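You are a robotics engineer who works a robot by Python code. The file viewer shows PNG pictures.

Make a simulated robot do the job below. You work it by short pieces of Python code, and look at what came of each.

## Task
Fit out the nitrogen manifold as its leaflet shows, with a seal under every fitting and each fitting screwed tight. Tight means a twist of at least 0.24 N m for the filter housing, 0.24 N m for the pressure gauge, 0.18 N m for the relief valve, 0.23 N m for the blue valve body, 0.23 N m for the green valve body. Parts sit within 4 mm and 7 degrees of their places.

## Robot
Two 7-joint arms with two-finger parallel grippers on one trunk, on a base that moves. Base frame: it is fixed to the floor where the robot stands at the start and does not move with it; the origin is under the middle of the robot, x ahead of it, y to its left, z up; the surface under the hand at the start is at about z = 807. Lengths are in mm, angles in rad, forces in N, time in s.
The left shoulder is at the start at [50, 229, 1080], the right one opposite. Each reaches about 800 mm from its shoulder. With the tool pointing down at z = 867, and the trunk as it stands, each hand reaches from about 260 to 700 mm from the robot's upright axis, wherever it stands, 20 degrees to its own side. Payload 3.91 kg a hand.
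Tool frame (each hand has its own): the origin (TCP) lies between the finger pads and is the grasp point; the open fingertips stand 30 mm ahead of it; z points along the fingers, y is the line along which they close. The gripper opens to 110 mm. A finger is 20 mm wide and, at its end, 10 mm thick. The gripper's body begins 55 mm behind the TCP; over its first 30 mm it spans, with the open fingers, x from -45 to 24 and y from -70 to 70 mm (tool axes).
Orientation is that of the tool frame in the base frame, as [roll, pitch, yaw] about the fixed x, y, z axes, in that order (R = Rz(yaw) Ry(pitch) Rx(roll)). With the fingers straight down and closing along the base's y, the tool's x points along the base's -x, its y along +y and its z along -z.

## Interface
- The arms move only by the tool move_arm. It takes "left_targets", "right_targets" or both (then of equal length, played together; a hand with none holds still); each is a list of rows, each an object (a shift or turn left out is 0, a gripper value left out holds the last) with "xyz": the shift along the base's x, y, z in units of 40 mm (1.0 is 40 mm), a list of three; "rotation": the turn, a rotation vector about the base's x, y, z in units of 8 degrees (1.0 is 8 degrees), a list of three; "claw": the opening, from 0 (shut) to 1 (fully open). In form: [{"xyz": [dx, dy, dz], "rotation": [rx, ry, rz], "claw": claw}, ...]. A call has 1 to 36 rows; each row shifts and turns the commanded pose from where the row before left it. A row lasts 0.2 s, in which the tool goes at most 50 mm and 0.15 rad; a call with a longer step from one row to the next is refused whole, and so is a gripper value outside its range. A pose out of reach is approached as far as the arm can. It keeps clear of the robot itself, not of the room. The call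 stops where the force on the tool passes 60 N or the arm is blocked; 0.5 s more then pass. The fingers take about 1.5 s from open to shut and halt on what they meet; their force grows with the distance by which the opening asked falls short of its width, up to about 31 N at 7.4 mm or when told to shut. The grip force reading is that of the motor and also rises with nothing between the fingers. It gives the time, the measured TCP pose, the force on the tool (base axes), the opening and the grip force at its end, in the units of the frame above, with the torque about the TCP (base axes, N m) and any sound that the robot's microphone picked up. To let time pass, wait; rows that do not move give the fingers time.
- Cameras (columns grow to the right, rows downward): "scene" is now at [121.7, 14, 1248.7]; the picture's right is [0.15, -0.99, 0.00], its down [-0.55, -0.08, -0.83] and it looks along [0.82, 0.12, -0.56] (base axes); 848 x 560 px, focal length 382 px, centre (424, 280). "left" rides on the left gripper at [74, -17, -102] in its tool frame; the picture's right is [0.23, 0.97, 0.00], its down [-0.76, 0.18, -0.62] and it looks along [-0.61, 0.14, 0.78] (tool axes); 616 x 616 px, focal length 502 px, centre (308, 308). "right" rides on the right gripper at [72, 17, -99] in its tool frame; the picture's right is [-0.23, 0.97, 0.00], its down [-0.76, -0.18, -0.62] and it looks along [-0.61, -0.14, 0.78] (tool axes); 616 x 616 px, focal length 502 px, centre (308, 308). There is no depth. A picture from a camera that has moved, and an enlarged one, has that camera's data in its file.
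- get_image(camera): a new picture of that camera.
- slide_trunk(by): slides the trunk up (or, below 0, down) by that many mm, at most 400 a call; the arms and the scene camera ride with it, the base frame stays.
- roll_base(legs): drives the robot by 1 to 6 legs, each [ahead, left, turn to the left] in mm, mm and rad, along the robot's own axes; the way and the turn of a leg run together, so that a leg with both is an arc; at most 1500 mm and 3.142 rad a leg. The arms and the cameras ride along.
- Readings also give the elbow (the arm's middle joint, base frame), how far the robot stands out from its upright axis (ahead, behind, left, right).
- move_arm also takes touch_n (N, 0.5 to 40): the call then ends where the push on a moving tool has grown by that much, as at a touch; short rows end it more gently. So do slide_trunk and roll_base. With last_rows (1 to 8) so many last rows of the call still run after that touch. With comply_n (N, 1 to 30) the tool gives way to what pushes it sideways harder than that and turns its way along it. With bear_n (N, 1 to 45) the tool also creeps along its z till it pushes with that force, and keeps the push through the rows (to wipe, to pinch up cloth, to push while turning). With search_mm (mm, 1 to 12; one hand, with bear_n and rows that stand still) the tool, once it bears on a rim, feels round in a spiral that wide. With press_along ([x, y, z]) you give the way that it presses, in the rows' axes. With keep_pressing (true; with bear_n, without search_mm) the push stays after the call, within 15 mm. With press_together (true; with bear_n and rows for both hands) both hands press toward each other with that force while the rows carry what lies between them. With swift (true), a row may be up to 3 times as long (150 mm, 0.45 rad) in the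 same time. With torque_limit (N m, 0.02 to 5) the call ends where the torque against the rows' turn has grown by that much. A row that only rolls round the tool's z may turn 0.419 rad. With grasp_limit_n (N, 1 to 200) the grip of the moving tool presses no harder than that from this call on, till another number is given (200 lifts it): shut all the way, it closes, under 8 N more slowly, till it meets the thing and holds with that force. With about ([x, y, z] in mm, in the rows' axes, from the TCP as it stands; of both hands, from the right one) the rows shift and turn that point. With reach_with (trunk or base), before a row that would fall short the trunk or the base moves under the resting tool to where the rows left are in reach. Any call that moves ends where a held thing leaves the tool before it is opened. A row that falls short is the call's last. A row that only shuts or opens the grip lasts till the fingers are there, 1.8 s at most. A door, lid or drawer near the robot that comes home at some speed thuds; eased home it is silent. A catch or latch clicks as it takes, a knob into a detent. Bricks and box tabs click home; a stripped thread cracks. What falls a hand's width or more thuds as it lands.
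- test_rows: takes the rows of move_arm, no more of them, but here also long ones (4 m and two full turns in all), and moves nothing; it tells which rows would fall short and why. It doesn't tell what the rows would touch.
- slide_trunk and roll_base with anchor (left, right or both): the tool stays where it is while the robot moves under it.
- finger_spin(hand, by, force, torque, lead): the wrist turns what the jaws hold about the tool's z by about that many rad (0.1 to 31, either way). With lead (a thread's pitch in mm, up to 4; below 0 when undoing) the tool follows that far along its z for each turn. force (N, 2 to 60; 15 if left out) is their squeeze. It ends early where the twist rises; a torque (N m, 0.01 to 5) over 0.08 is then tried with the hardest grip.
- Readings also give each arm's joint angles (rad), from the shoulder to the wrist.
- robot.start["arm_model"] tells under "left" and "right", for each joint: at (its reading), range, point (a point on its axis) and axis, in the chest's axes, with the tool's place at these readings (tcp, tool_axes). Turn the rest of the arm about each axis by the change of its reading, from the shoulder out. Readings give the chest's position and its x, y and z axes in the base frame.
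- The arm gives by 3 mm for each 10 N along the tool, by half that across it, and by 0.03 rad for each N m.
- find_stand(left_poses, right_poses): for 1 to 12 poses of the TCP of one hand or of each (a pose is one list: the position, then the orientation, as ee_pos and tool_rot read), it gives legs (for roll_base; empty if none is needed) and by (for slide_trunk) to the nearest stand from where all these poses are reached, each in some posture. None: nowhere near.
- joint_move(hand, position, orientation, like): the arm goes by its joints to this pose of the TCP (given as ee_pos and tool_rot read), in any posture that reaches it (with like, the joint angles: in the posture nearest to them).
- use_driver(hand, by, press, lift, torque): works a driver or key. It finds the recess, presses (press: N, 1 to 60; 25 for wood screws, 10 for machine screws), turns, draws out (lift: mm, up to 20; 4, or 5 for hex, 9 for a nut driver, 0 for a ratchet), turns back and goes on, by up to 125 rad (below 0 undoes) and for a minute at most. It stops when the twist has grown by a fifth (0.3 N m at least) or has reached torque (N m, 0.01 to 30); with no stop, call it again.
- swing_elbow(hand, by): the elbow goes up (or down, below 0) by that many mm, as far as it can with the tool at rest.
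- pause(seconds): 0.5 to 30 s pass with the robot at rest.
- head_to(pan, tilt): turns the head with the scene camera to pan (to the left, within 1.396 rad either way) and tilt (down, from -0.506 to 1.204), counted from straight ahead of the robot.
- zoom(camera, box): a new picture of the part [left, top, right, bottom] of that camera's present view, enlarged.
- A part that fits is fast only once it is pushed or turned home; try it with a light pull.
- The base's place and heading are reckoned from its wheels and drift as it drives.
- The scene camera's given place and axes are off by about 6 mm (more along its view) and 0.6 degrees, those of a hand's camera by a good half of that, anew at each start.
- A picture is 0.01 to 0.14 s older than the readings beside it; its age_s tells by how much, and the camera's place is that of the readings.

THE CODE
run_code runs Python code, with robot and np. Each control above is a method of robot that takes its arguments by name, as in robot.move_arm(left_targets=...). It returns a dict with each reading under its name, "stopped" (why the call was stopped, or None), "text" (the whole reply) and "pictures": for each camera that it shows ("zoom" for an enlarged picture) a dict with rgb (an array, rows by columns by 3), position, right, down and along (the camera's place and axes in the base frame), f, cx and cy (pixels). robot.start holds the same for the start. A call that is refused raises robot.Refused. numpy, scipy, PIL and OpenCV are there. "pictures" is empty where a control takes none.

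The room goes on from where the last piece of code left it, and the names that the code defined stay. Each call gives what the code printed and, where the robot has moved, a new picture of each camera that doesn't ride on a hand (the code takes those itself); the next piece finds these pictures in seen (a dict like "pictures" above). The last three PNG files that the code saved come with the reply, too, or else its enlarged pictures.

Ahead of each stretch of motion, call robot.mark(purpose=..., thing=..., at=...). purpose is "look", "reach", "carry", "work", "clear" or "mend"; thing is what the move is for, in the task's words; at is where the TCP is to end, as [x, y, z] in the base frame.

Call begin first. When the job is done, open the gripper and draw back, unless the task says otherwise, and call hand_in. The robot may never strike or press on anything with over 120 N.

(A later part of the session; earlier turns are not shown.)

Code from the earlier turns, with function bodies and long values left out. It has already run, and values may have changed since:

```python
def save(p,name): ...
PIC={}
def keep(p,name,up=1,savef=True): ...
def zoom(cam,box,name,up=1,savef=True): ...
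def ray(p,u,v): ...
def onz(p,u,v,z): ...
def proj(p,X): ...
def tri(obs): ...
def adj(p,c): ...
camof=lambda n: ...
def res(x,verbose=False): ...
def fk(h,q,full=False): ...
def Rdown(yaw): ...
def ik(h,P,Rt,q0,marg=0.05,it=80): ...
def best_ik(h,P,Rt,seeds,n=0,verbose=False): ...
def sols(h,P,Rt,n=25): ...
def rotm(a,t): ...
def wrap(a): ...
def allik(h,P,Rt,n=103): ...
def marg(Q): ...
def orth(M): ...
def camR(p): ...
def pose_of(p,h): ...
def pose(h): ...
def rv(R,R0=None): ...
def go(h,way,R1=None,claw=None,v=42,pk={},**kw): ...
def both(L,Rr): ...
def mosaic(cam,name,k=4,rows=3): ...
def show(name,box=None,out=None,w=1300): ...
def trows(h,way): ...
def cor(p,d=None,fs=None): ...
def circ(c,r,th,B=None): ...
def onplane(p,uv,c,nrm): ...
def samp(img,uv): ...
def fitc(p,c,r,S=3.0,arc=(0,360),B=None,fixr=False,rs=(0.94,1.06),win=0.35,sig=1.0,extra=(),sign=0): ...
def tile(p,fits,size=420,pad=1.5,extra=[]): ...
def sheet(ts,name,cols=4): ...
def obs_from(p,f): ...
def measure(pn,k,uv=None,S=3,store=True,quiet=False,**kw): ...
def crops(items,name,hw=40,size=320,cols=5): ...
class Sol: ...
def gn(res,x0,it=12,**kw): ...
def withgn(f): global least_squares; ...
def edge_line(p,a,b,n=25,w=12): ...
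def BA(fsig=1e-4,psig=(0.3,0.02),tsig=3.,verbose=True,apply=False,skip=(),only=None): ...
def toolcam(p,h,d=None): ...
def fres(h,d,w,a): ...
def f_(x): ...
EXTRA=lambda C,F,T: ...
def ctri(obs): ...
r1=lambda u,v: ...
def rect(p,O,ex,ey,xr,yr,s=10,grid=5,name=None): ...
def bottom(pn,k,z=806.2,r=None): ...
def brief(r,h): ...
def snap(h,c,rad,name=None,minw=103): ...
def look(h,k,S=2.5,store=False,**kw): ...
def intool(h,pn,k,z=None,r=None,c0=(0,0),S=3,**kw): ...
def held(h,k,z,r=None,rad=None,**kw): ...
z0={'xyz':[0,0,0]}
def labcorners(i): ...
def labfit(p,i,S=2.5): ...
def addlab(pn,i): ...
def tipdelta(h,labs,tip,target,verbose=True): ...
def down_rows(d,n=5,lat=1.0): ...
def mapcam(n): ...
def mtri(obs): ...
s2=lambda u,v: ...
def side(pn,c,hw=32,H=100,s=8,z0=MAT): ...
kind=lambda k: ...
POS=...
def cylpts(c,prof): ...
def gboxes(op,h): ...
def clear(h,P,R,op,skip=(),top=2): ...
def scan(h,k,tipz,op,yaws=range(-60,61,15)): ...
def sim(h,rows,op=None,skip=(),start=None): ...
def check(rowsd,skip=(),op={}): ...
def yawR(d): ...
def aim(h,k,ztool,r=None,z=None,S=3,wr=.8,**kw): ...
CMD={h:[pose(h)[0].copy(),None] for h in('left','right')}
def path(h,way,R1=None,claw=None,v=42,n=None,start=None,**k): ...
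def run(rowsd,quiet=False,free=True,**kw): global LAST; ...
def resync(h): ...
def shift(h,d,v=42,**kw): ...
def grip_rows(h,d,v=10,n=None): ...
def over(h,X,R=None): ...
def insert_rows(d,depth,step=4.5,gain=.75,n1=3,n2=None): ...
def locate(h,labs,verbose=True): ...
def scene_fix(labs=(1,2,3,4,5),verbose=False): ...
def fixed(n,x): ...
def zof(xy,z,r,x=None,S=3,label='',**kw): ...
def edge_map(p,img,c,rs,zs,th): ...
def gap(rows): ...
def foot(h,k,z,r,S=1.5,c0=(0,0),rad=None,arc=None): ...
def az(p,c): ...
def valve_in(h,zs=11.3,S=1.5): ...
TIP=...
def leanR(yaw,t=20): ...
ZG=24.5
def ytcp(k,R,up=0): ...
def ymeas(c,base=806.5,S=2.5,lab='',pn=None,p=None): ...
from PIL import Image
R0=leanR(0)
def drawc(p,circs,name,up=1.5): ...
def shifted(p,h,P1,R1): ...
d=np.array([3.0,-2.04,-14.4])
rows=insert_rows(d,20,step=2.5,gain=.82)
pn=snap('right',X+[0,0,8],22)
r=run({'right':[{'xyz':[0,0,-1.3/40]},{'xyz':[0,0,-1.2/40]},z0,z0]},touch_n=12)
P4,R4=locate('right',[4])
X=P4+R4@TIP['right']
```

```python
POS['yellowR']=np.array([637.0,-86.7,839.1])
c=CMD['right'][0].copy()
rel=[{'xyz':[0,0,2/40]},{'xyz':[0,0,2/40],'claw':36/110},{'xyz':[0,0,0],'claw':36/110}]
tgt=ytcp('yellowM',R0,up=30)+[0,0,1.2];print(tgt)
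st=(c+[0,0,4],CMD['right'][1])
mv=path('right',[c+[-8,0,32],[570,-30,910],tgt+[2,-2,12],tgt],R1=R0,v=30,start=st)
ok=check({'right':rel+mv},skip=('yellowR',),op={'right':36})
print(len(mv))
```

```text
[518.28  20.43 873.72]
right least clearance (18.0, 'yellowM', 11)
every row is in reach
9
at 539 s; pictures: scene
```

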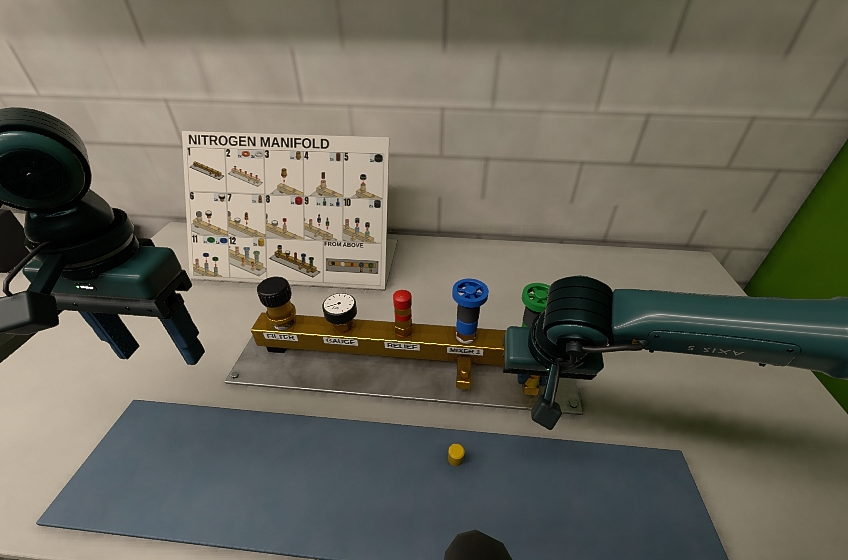

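```python
ok=check({'right':rel+mv},op={'right':36})
print(np.round(np.cumsum([row['xyz'] for row in mv],0)*40,1))
if ok:
    robot.mark(purpose='clear',thing='yellow cap',at=list(np.round(c+[0,0,4])))
    r=run({'right':rel})
    if r['right_opening']>33:
        robot.mark(purpose='reach',thing='second yellow cap',at=list(np.round(tgt-[0,0,30])))
        r=run({'right':mv})
        f1,f2,f3,t=ymeas([526.7,20.4,806.5]);sheet([t],'y')
```

```text
right least clearance (4.4, 'yellowR', 4)
every row is in reach
[[  -2.     0.     7.2]
 [ -11.9    5.8   25. ]
 [ -29.5   24.6   32.1]
 [ -47.2   44.5   34.5]
 [ -65.5   64.    32.3]
 [ -83.8   82.3   25.4]
 [-101.    99.    15.9]
 [-109.3  107.1    6.5]
 [-110.2  108.     1.5]]
[right] t=539.4 stop=None P=[629.33 -85.19 873.2 ] tilt=[  0.07 -19.88  -0.13] F=[-0.6, -0.1, 0.2] T=[0.0, -0.03, 0.0] open=35.9 gf=0.0 q=[ 1.41  0.61 -1.75  1.86 -2.12  1.27 -1.76] chest=1165.9
   off the commanded pose [0.89 2.36 0.96] [ 0.1   0.11 -0.14]
[right] t=541.5 stop=None P=[518.88  20.77 873.11] tilt=[ -0.09 -19.91  -0.06] F=[0.2, 0.3, -0.1] T=[0.01, -0.01, -0.03] open=35.9 gf=0.1 q=[ 1.39  0.29 -1.79  2.05 -2.19  1.5  -1.31] chest=1164.4
   off the commanded pose [ 0.42 -0.13 -0.81] [-0.1   0.07 -0.06]
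 [(array([527.93,  19.47, 806.5 ]), 10.5, 1.0), (array([528.55,  19.47, 825.5 ]), 10.5, 0.64), (array([528.89,  19.31, 827.5 ]), 8.56, 0.91)]
at 542 s; pictures: scene, y.png
```

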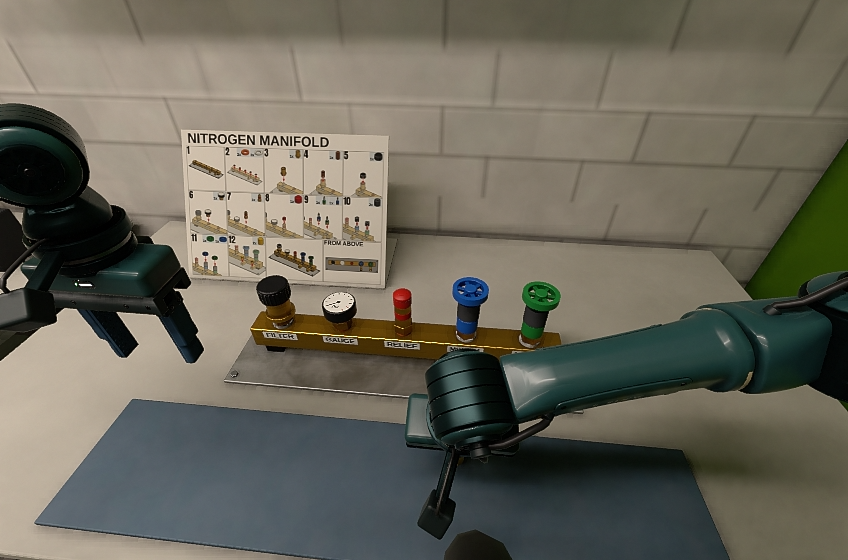

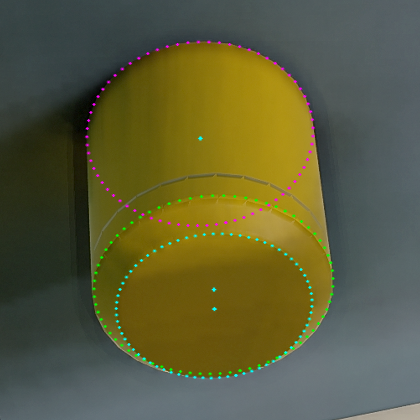

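```python
P,R=pose('right')
footM=f1['c'].copy()
d=footM+[0,0,13.8]-(P+R@[0,0,ZG]);print(d)
d[:2]*=.7
rows=grip_rows('right',d)
r=run({'right':rows},grasp_limit_n=24)
pn=snap('right',footM+[0,0,11],20);p=cor(PIC[pn]);P,R=pose_of(PIC[pn],'right')
f1,f2,f3,t=ymeas(footM,p=p)
print(R.T@(f1['c']-P),R.T@[0,0,1])
sheet([t],'y') 
```

```text
[  0.71  -1.26 -29.77]
[right] t=544.0 stop=None P=[518.8   18.7  844.78] tilt=[ -0.04 -19.85  -0.09] F=[0.2, 0.2, 0.1] T=[-0.04, 0.02, -0.03] open=20.1 gf=21.1 q=[ 1.34  0.29 -1.84  2.01 -2.26  1.45 -1.31] chest=1164.4
   > right_mean force: [0.08, -0.06, 0.06]
   off the commanded pose [-0.24 -1.28  0.8 ] [-0.02  0.12 -0.07]
 [(array([527.85,  18.39, 806.5 ]), 10.5, 1.0), (array([529.09,  18.01, 825.5 ]), 10.5, 0.4), (array([528.85,  18.29, 827.5 ]), 9.07, 0.34)]
[ 4.48 -0.28 39.08] [-0.34 -0.   -0.94]
at 544 s; pictures: scene, y.png
```

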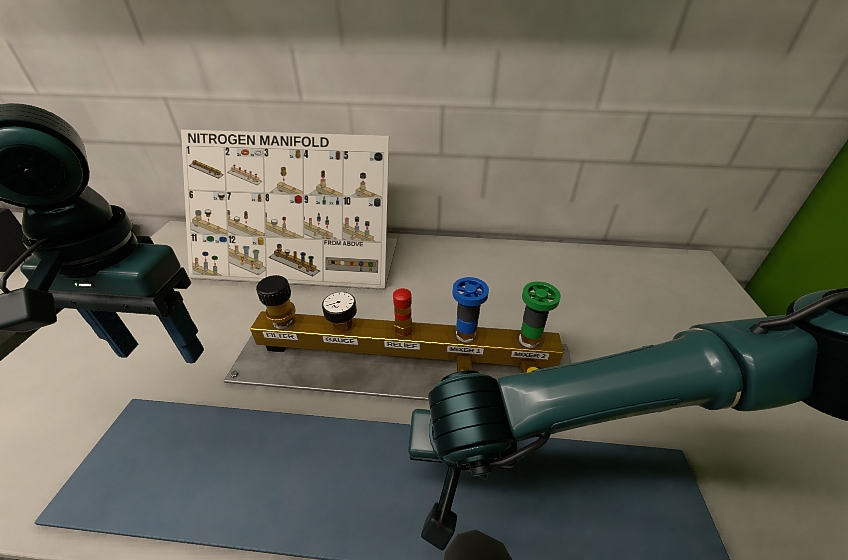

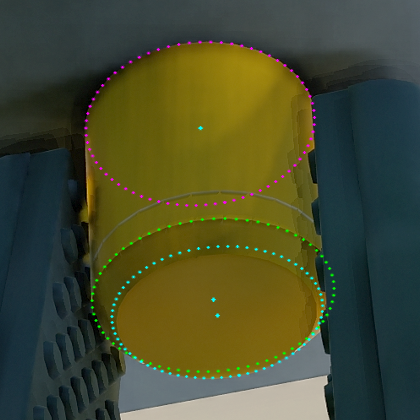

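```python
TIP['right']=R.T@(f1['c']-P);UPT=R.T@np.array([0,0,1.])
pin1=np.array([636.95,13.25,855.]);pin2=np.array([636.95,-86.7,855.])
tgt=over('right',pin1+[-1,0,16],R0);print(tgt)
c=CMD['right'][0].copy()
rows=path('right',[c+[2,0,40],[575,15,917],tgt+[-10,0,10],tgt],R1=R0,v=28)
ok=check({'right':rows},skip=('yellowM',));print(len(rows))
if ok:
    robot.mark(purpose='carry',thing='second yellow cap',at=list(np.round(tgt-[0,0,32])))
    r=run({'right':rows})
    d,P,R=tipdelta('right',[3,4,5],TIP['right'],pin1)
    Image.fromarray(robot.get_image(camera='right')['pictures']['right']['rgb']).save('r.png')
```

```text
[626.8   13.53 909.26]
right least clearance (28.8, 'wheelB', 7)
every row is in reach
8
[right] t=546.1 stop=None P=[627.31  12.99 908.67] tilt=[  0.06 -20.21  -0.14] F=[0.4, 0.3, 0.1] T=[-0.01, 0.02, -0.03] open=20.1 gf=21.4 q=[ 1.48  0.32 -1.7   1.74 -2.04  1.39 -1.65] chest=1164.4
   off the commanded pose [ 0.52 -0.55 -0.58] [ 0.09 -0.21 -0.12]
right located with 6 corners, shift [-0.35  0.71 -0.09] worst 2.3 [array([0.71, 1.  , 0.81, 0.  ]), array([0.  , 0.  , 0.12, 1.  ]), array([1., 1., 1., 1.])]
right tip at [636.22  13.26 870.36] to go [  0.73  -0.01 -15.36] tilt [ -0.05 -20.18  -0.1 ]
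at 546 s; pictures: scene, r.png
```

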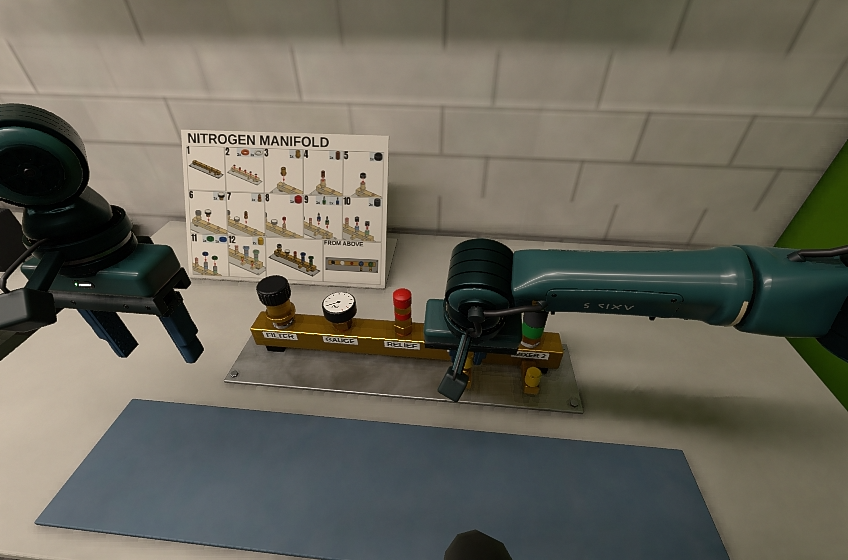

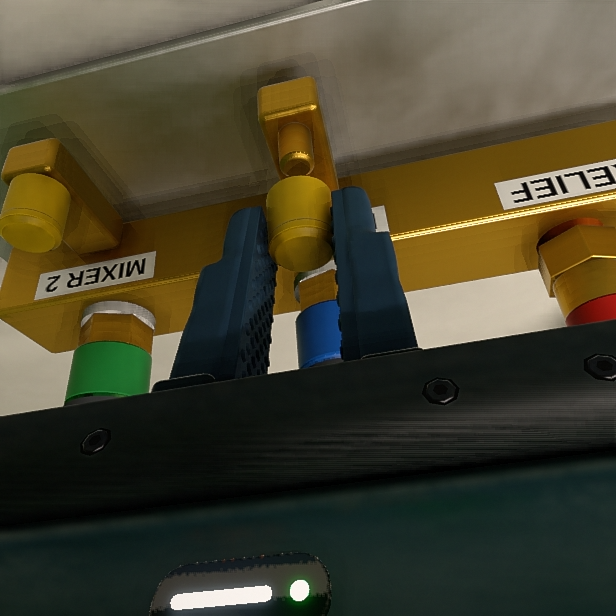

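```python
rows=insert_rows(d,21.0,step=2.5,gain=.8)+[z0]
r=run({'right':rows},touch_n=13)
P4,R4=locate('right',[3,5]);X=P4+R4@TIP['right'];print(X)
Image.fromarray(robot.get_image(camera='right')['pictures']['right']['rgb']).save('r.png')
```

```text
[right] t=549.2 stop=None P=[627.69  13.57 876.44] tilt=[  0.04 -20.69  -0.12] F=[3.7, -1.2, 8.7] T=[0.01, -0.11, -0.02] open=20.1 gf=21.7 q=[ 1.42  0.3  -1.75  1.71 -2.11  1.34 -1.63] chest=1164.5
   off the commanded pose [0.2  0.15 3.66] [ 0.05 -0.66 -0.1 ]
right located with 6 corners, shift [ 0.01  0.15 -0.57] worst 2.4 [array([0.48, 1.  , 0.58, 0.  ]), array([1., 1., 1., 1.])]
[637.26  13.34 837.69]
at 549 s; pictures: scene, r.png
```

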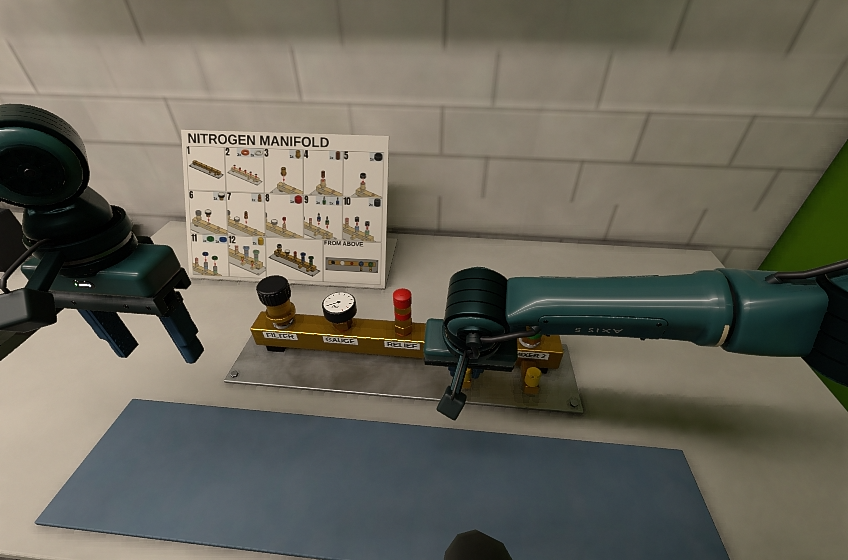

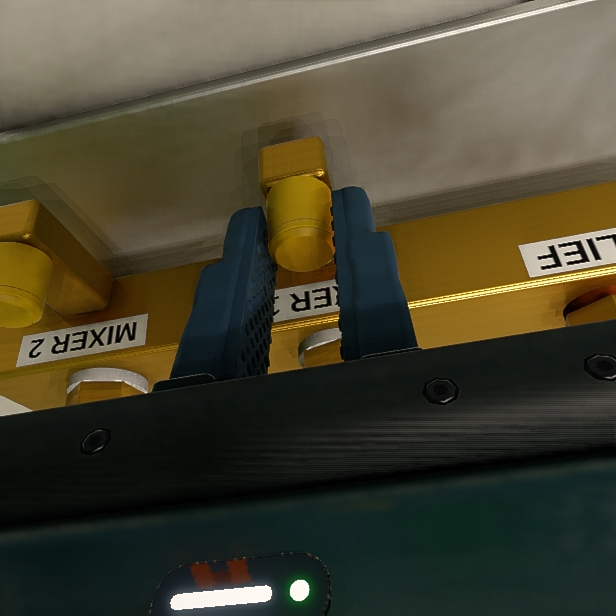

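```python
robot.mark(purpose='work',thing='second yellow cap',at=[628,13,875])
r=run({'right':[{'xyz':[0.4/40,0,-1.0/40]},{'xyz':[0.3/40,0,-1.0/40]},z0,z0]},touch_n=10)
P4,R4=locate('right',[3,5]);X=P4+R4@TIP['right'];print(X)
pn=snap('right',X+[0,0,8],22);Image.fromarray(PIC[pn]['rgb']).save('a.png')
```

```text
[right] t=550.2 stop=None P=[627.83  13.6  876.51] tilt=[  0.02 -20.73  -0.09] F=[4.3, -0.8, 9.2] T=[-0.04, -0.08, 0.02] open=20.1 gf=21.3 q=[ 1.42  0.3  -1.75  1.71 -2.11  1.34 -1.63] chest=1164.4
   > right_mean force: [3.98, -1.24, 10.22]
   > heard: snap
   off the commanded pose [-0.39  0.15  4.99] [ 0.02 -0.59 -0.05]
right located with 6 corners, shift [-0.01  0.12 -0.59] worst 2.6 [array([0.48, 1.  , 0.58, 0.  ]), array([1., 1., 1., 1.])]
[637.41  13.34 837.74]
at 550 s; pictures: scene, a.png
```

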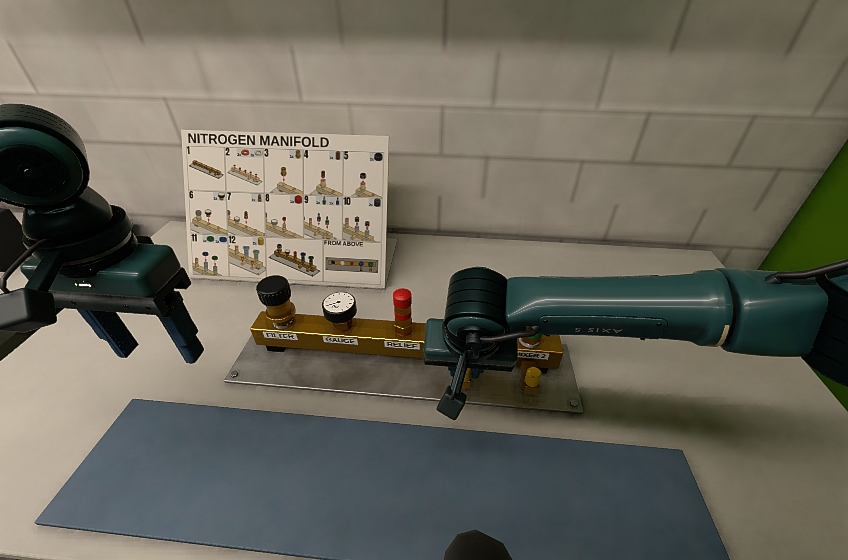

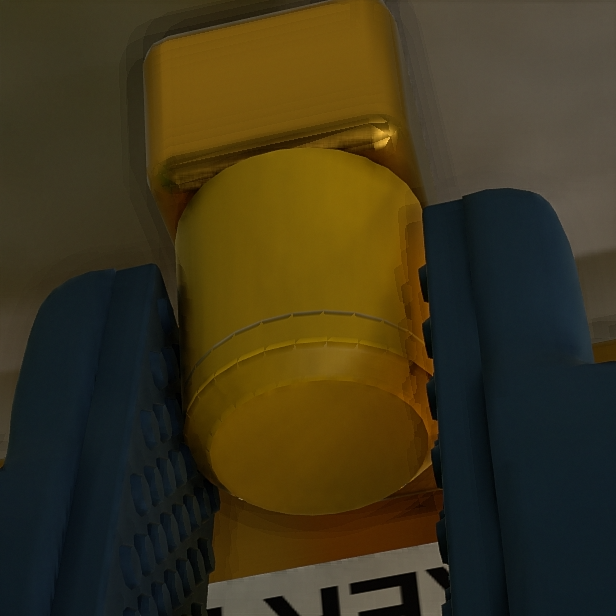

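```python
POS['yellowM']=np.array([637.0,13.3,838.5])
c=CMD['right'][0].copy()
rel=[{'xyz':[-.3/40,0,2/40]},{'xyz':[-.3/40,0,2/40],'claw':44/110},{'xyz':[0,0,0],'claw':44/110}]
st=(c+[-.6,0,4],CMD['right'][1]);end=np.array([510,-270,1000.])
mv=path('right',[c+[-12,0,45],[560,-70,970],end],R1=R0,claw=70,v=40,start=st)
ok=check({'right':rel+mv},op={'right':44});print(len(mv))
if ok:
    robot.mark(purpose='clear',thing='second yellow cap',at=list(end))
    r=run({'right':rel})
    if r['right_opening']>40:
        r=run({'right':mv})
        zoom('scene',[215,255,595,425],'all')
```

```text
right least clearance (-4.8, 'yellowM', 3)
every row is in reach
12
at 550 s; pictures: scene
```

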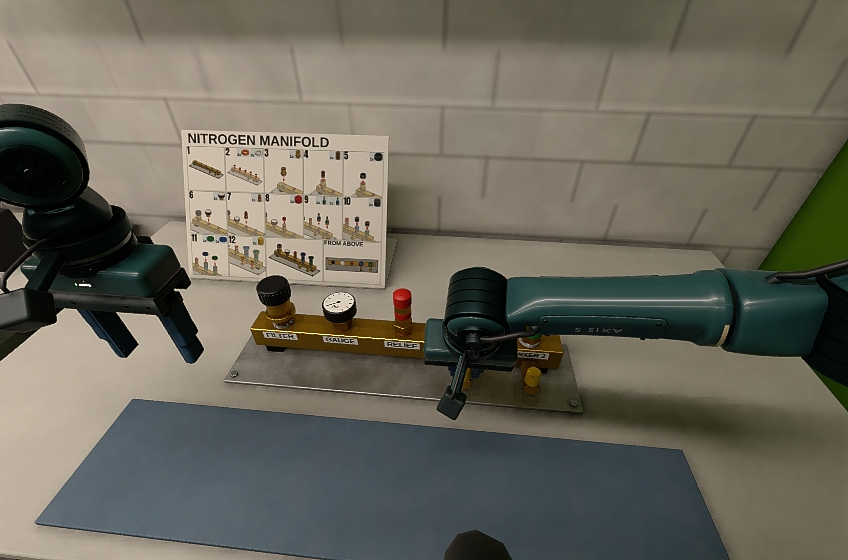

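```python
print([round(x.get('claw',-1)*110,1) for x in mv])
robot.mark(purpose='clear',thing='second yellow cap',at=list(end))
r=run({'right':rel})
c=CMD['right'][0].copy()
mv=path('right',[c+[-12,0,42],[560,-70,970],end],R1=R0,claw=70,v=40)
print([round(x.get('claw',-1)*110,1) for x in mv])
if r['right_opening']>40 and check({'right':mv}):
    r=run({'right':mv})
    zoom('scene',[215,255,595,425],'all')
```

```text
[8.3, 16.7, 25.0, 33.3, 41.7, 50.0, 58.3, 66.7, 70.0, 70.0, 70.0, 70.0]
[right] t=551.3 stop=None P=[626.66  12.25 875.08] tilt=[ -0.07 -20.25  -0.1 ] F=[0.3, 0.0, 0.2] T=[0.0, -0.04, -0.02] open=44.2 gf=0.1 q=[ 1.42  0.3  -1.75  1.71 -2.1   1.34 -1.63] chest=1164.4
   off the commanded pose [-0.96 -1.2  -0.43] [-0.07 -0.11 -0.08]
[47.1, 50.2, 53.3, 56.4, 59.5, 62.6, 65.7, 68.8, 70.0, 70.0, 70.0, 70.0]
right least clearance (12.0, 'yellowM', 0)
every row is in reach
[right] t=554.1 stop=None P=[ 508.13 -270.18  999.86] tilt=[  0.16 -20.2    0.25] F=[0.1, -0.9, -0.6] T=[0.0, -0.02, 0.02] open=69.1 gf=0.0 q=[ 1.63  1.46 -1.57  2.43 -1.82  1.4  -2.16] chest=1164.4
   off the commanded pose [-1.87 -0.18 -0.14] [ 0.12 -0.2   0.27]
at 554 s; pictures: scene, all.png
```

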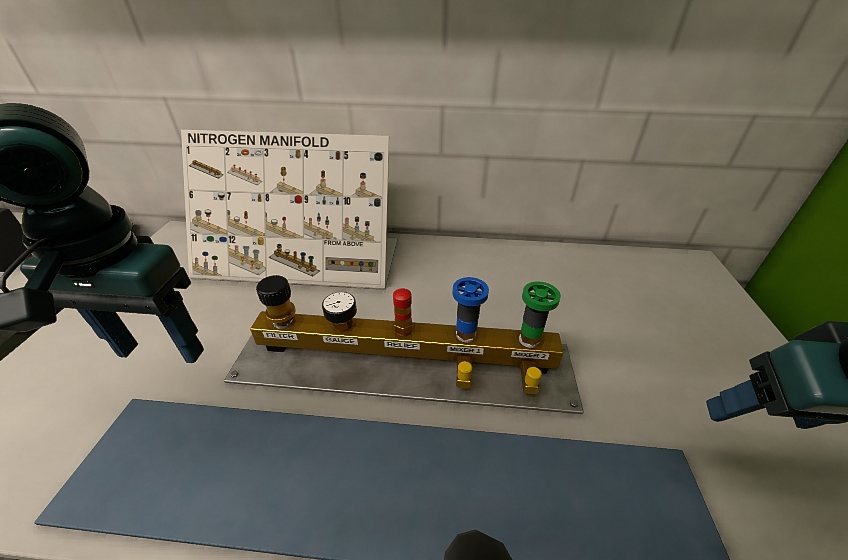

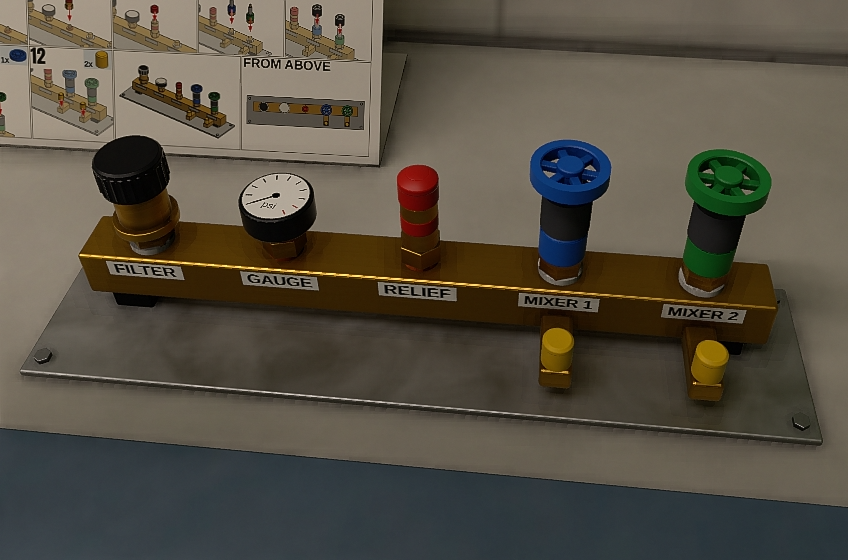

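```python
zoom('scene',[180,128,395,290],'leaf')
zoom('scene',[245,265,425,365],'lft')
zoom('scene',[425,270,595,405],'rgt')
```

```text
at 554 s; pictures: leaf.png, lft.png, rgt.png
```

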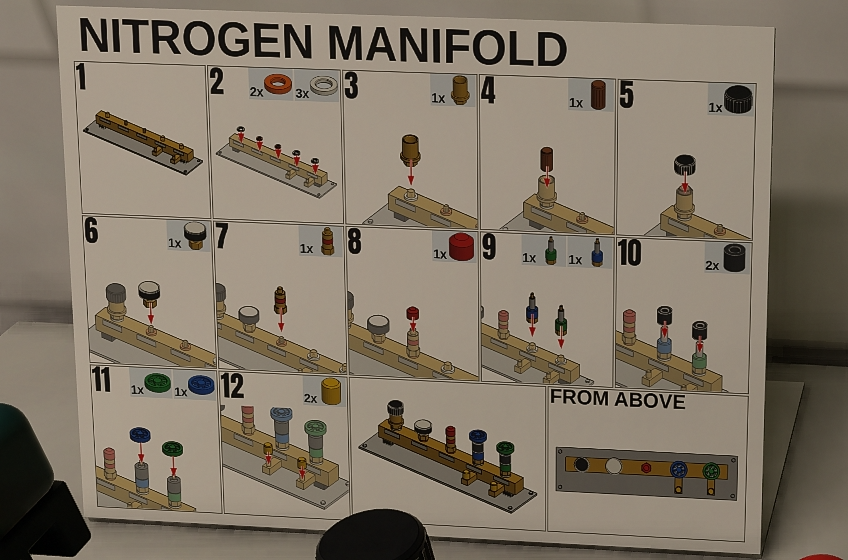

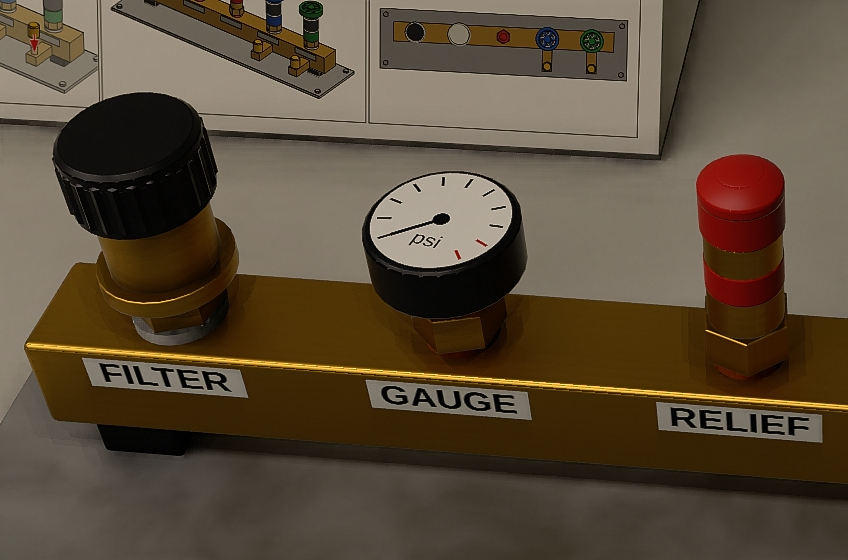

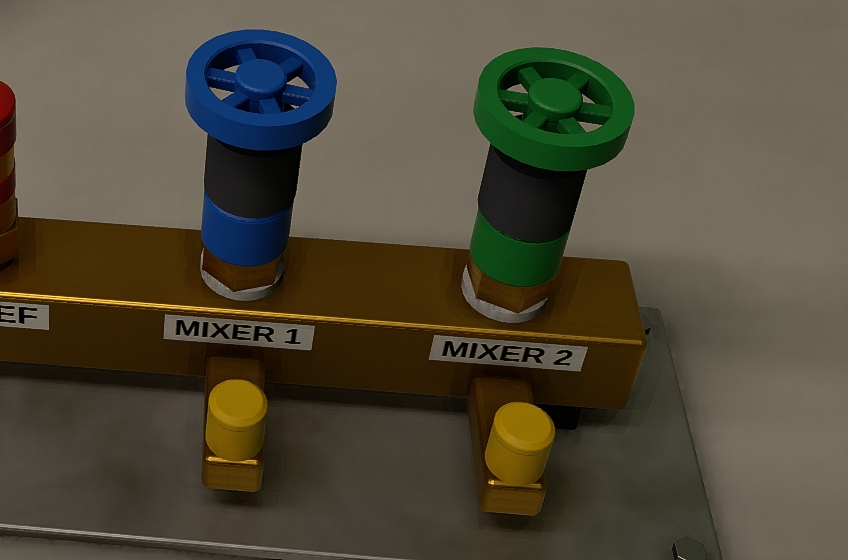

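Request:
hand_in()

```text
Handed in.
```

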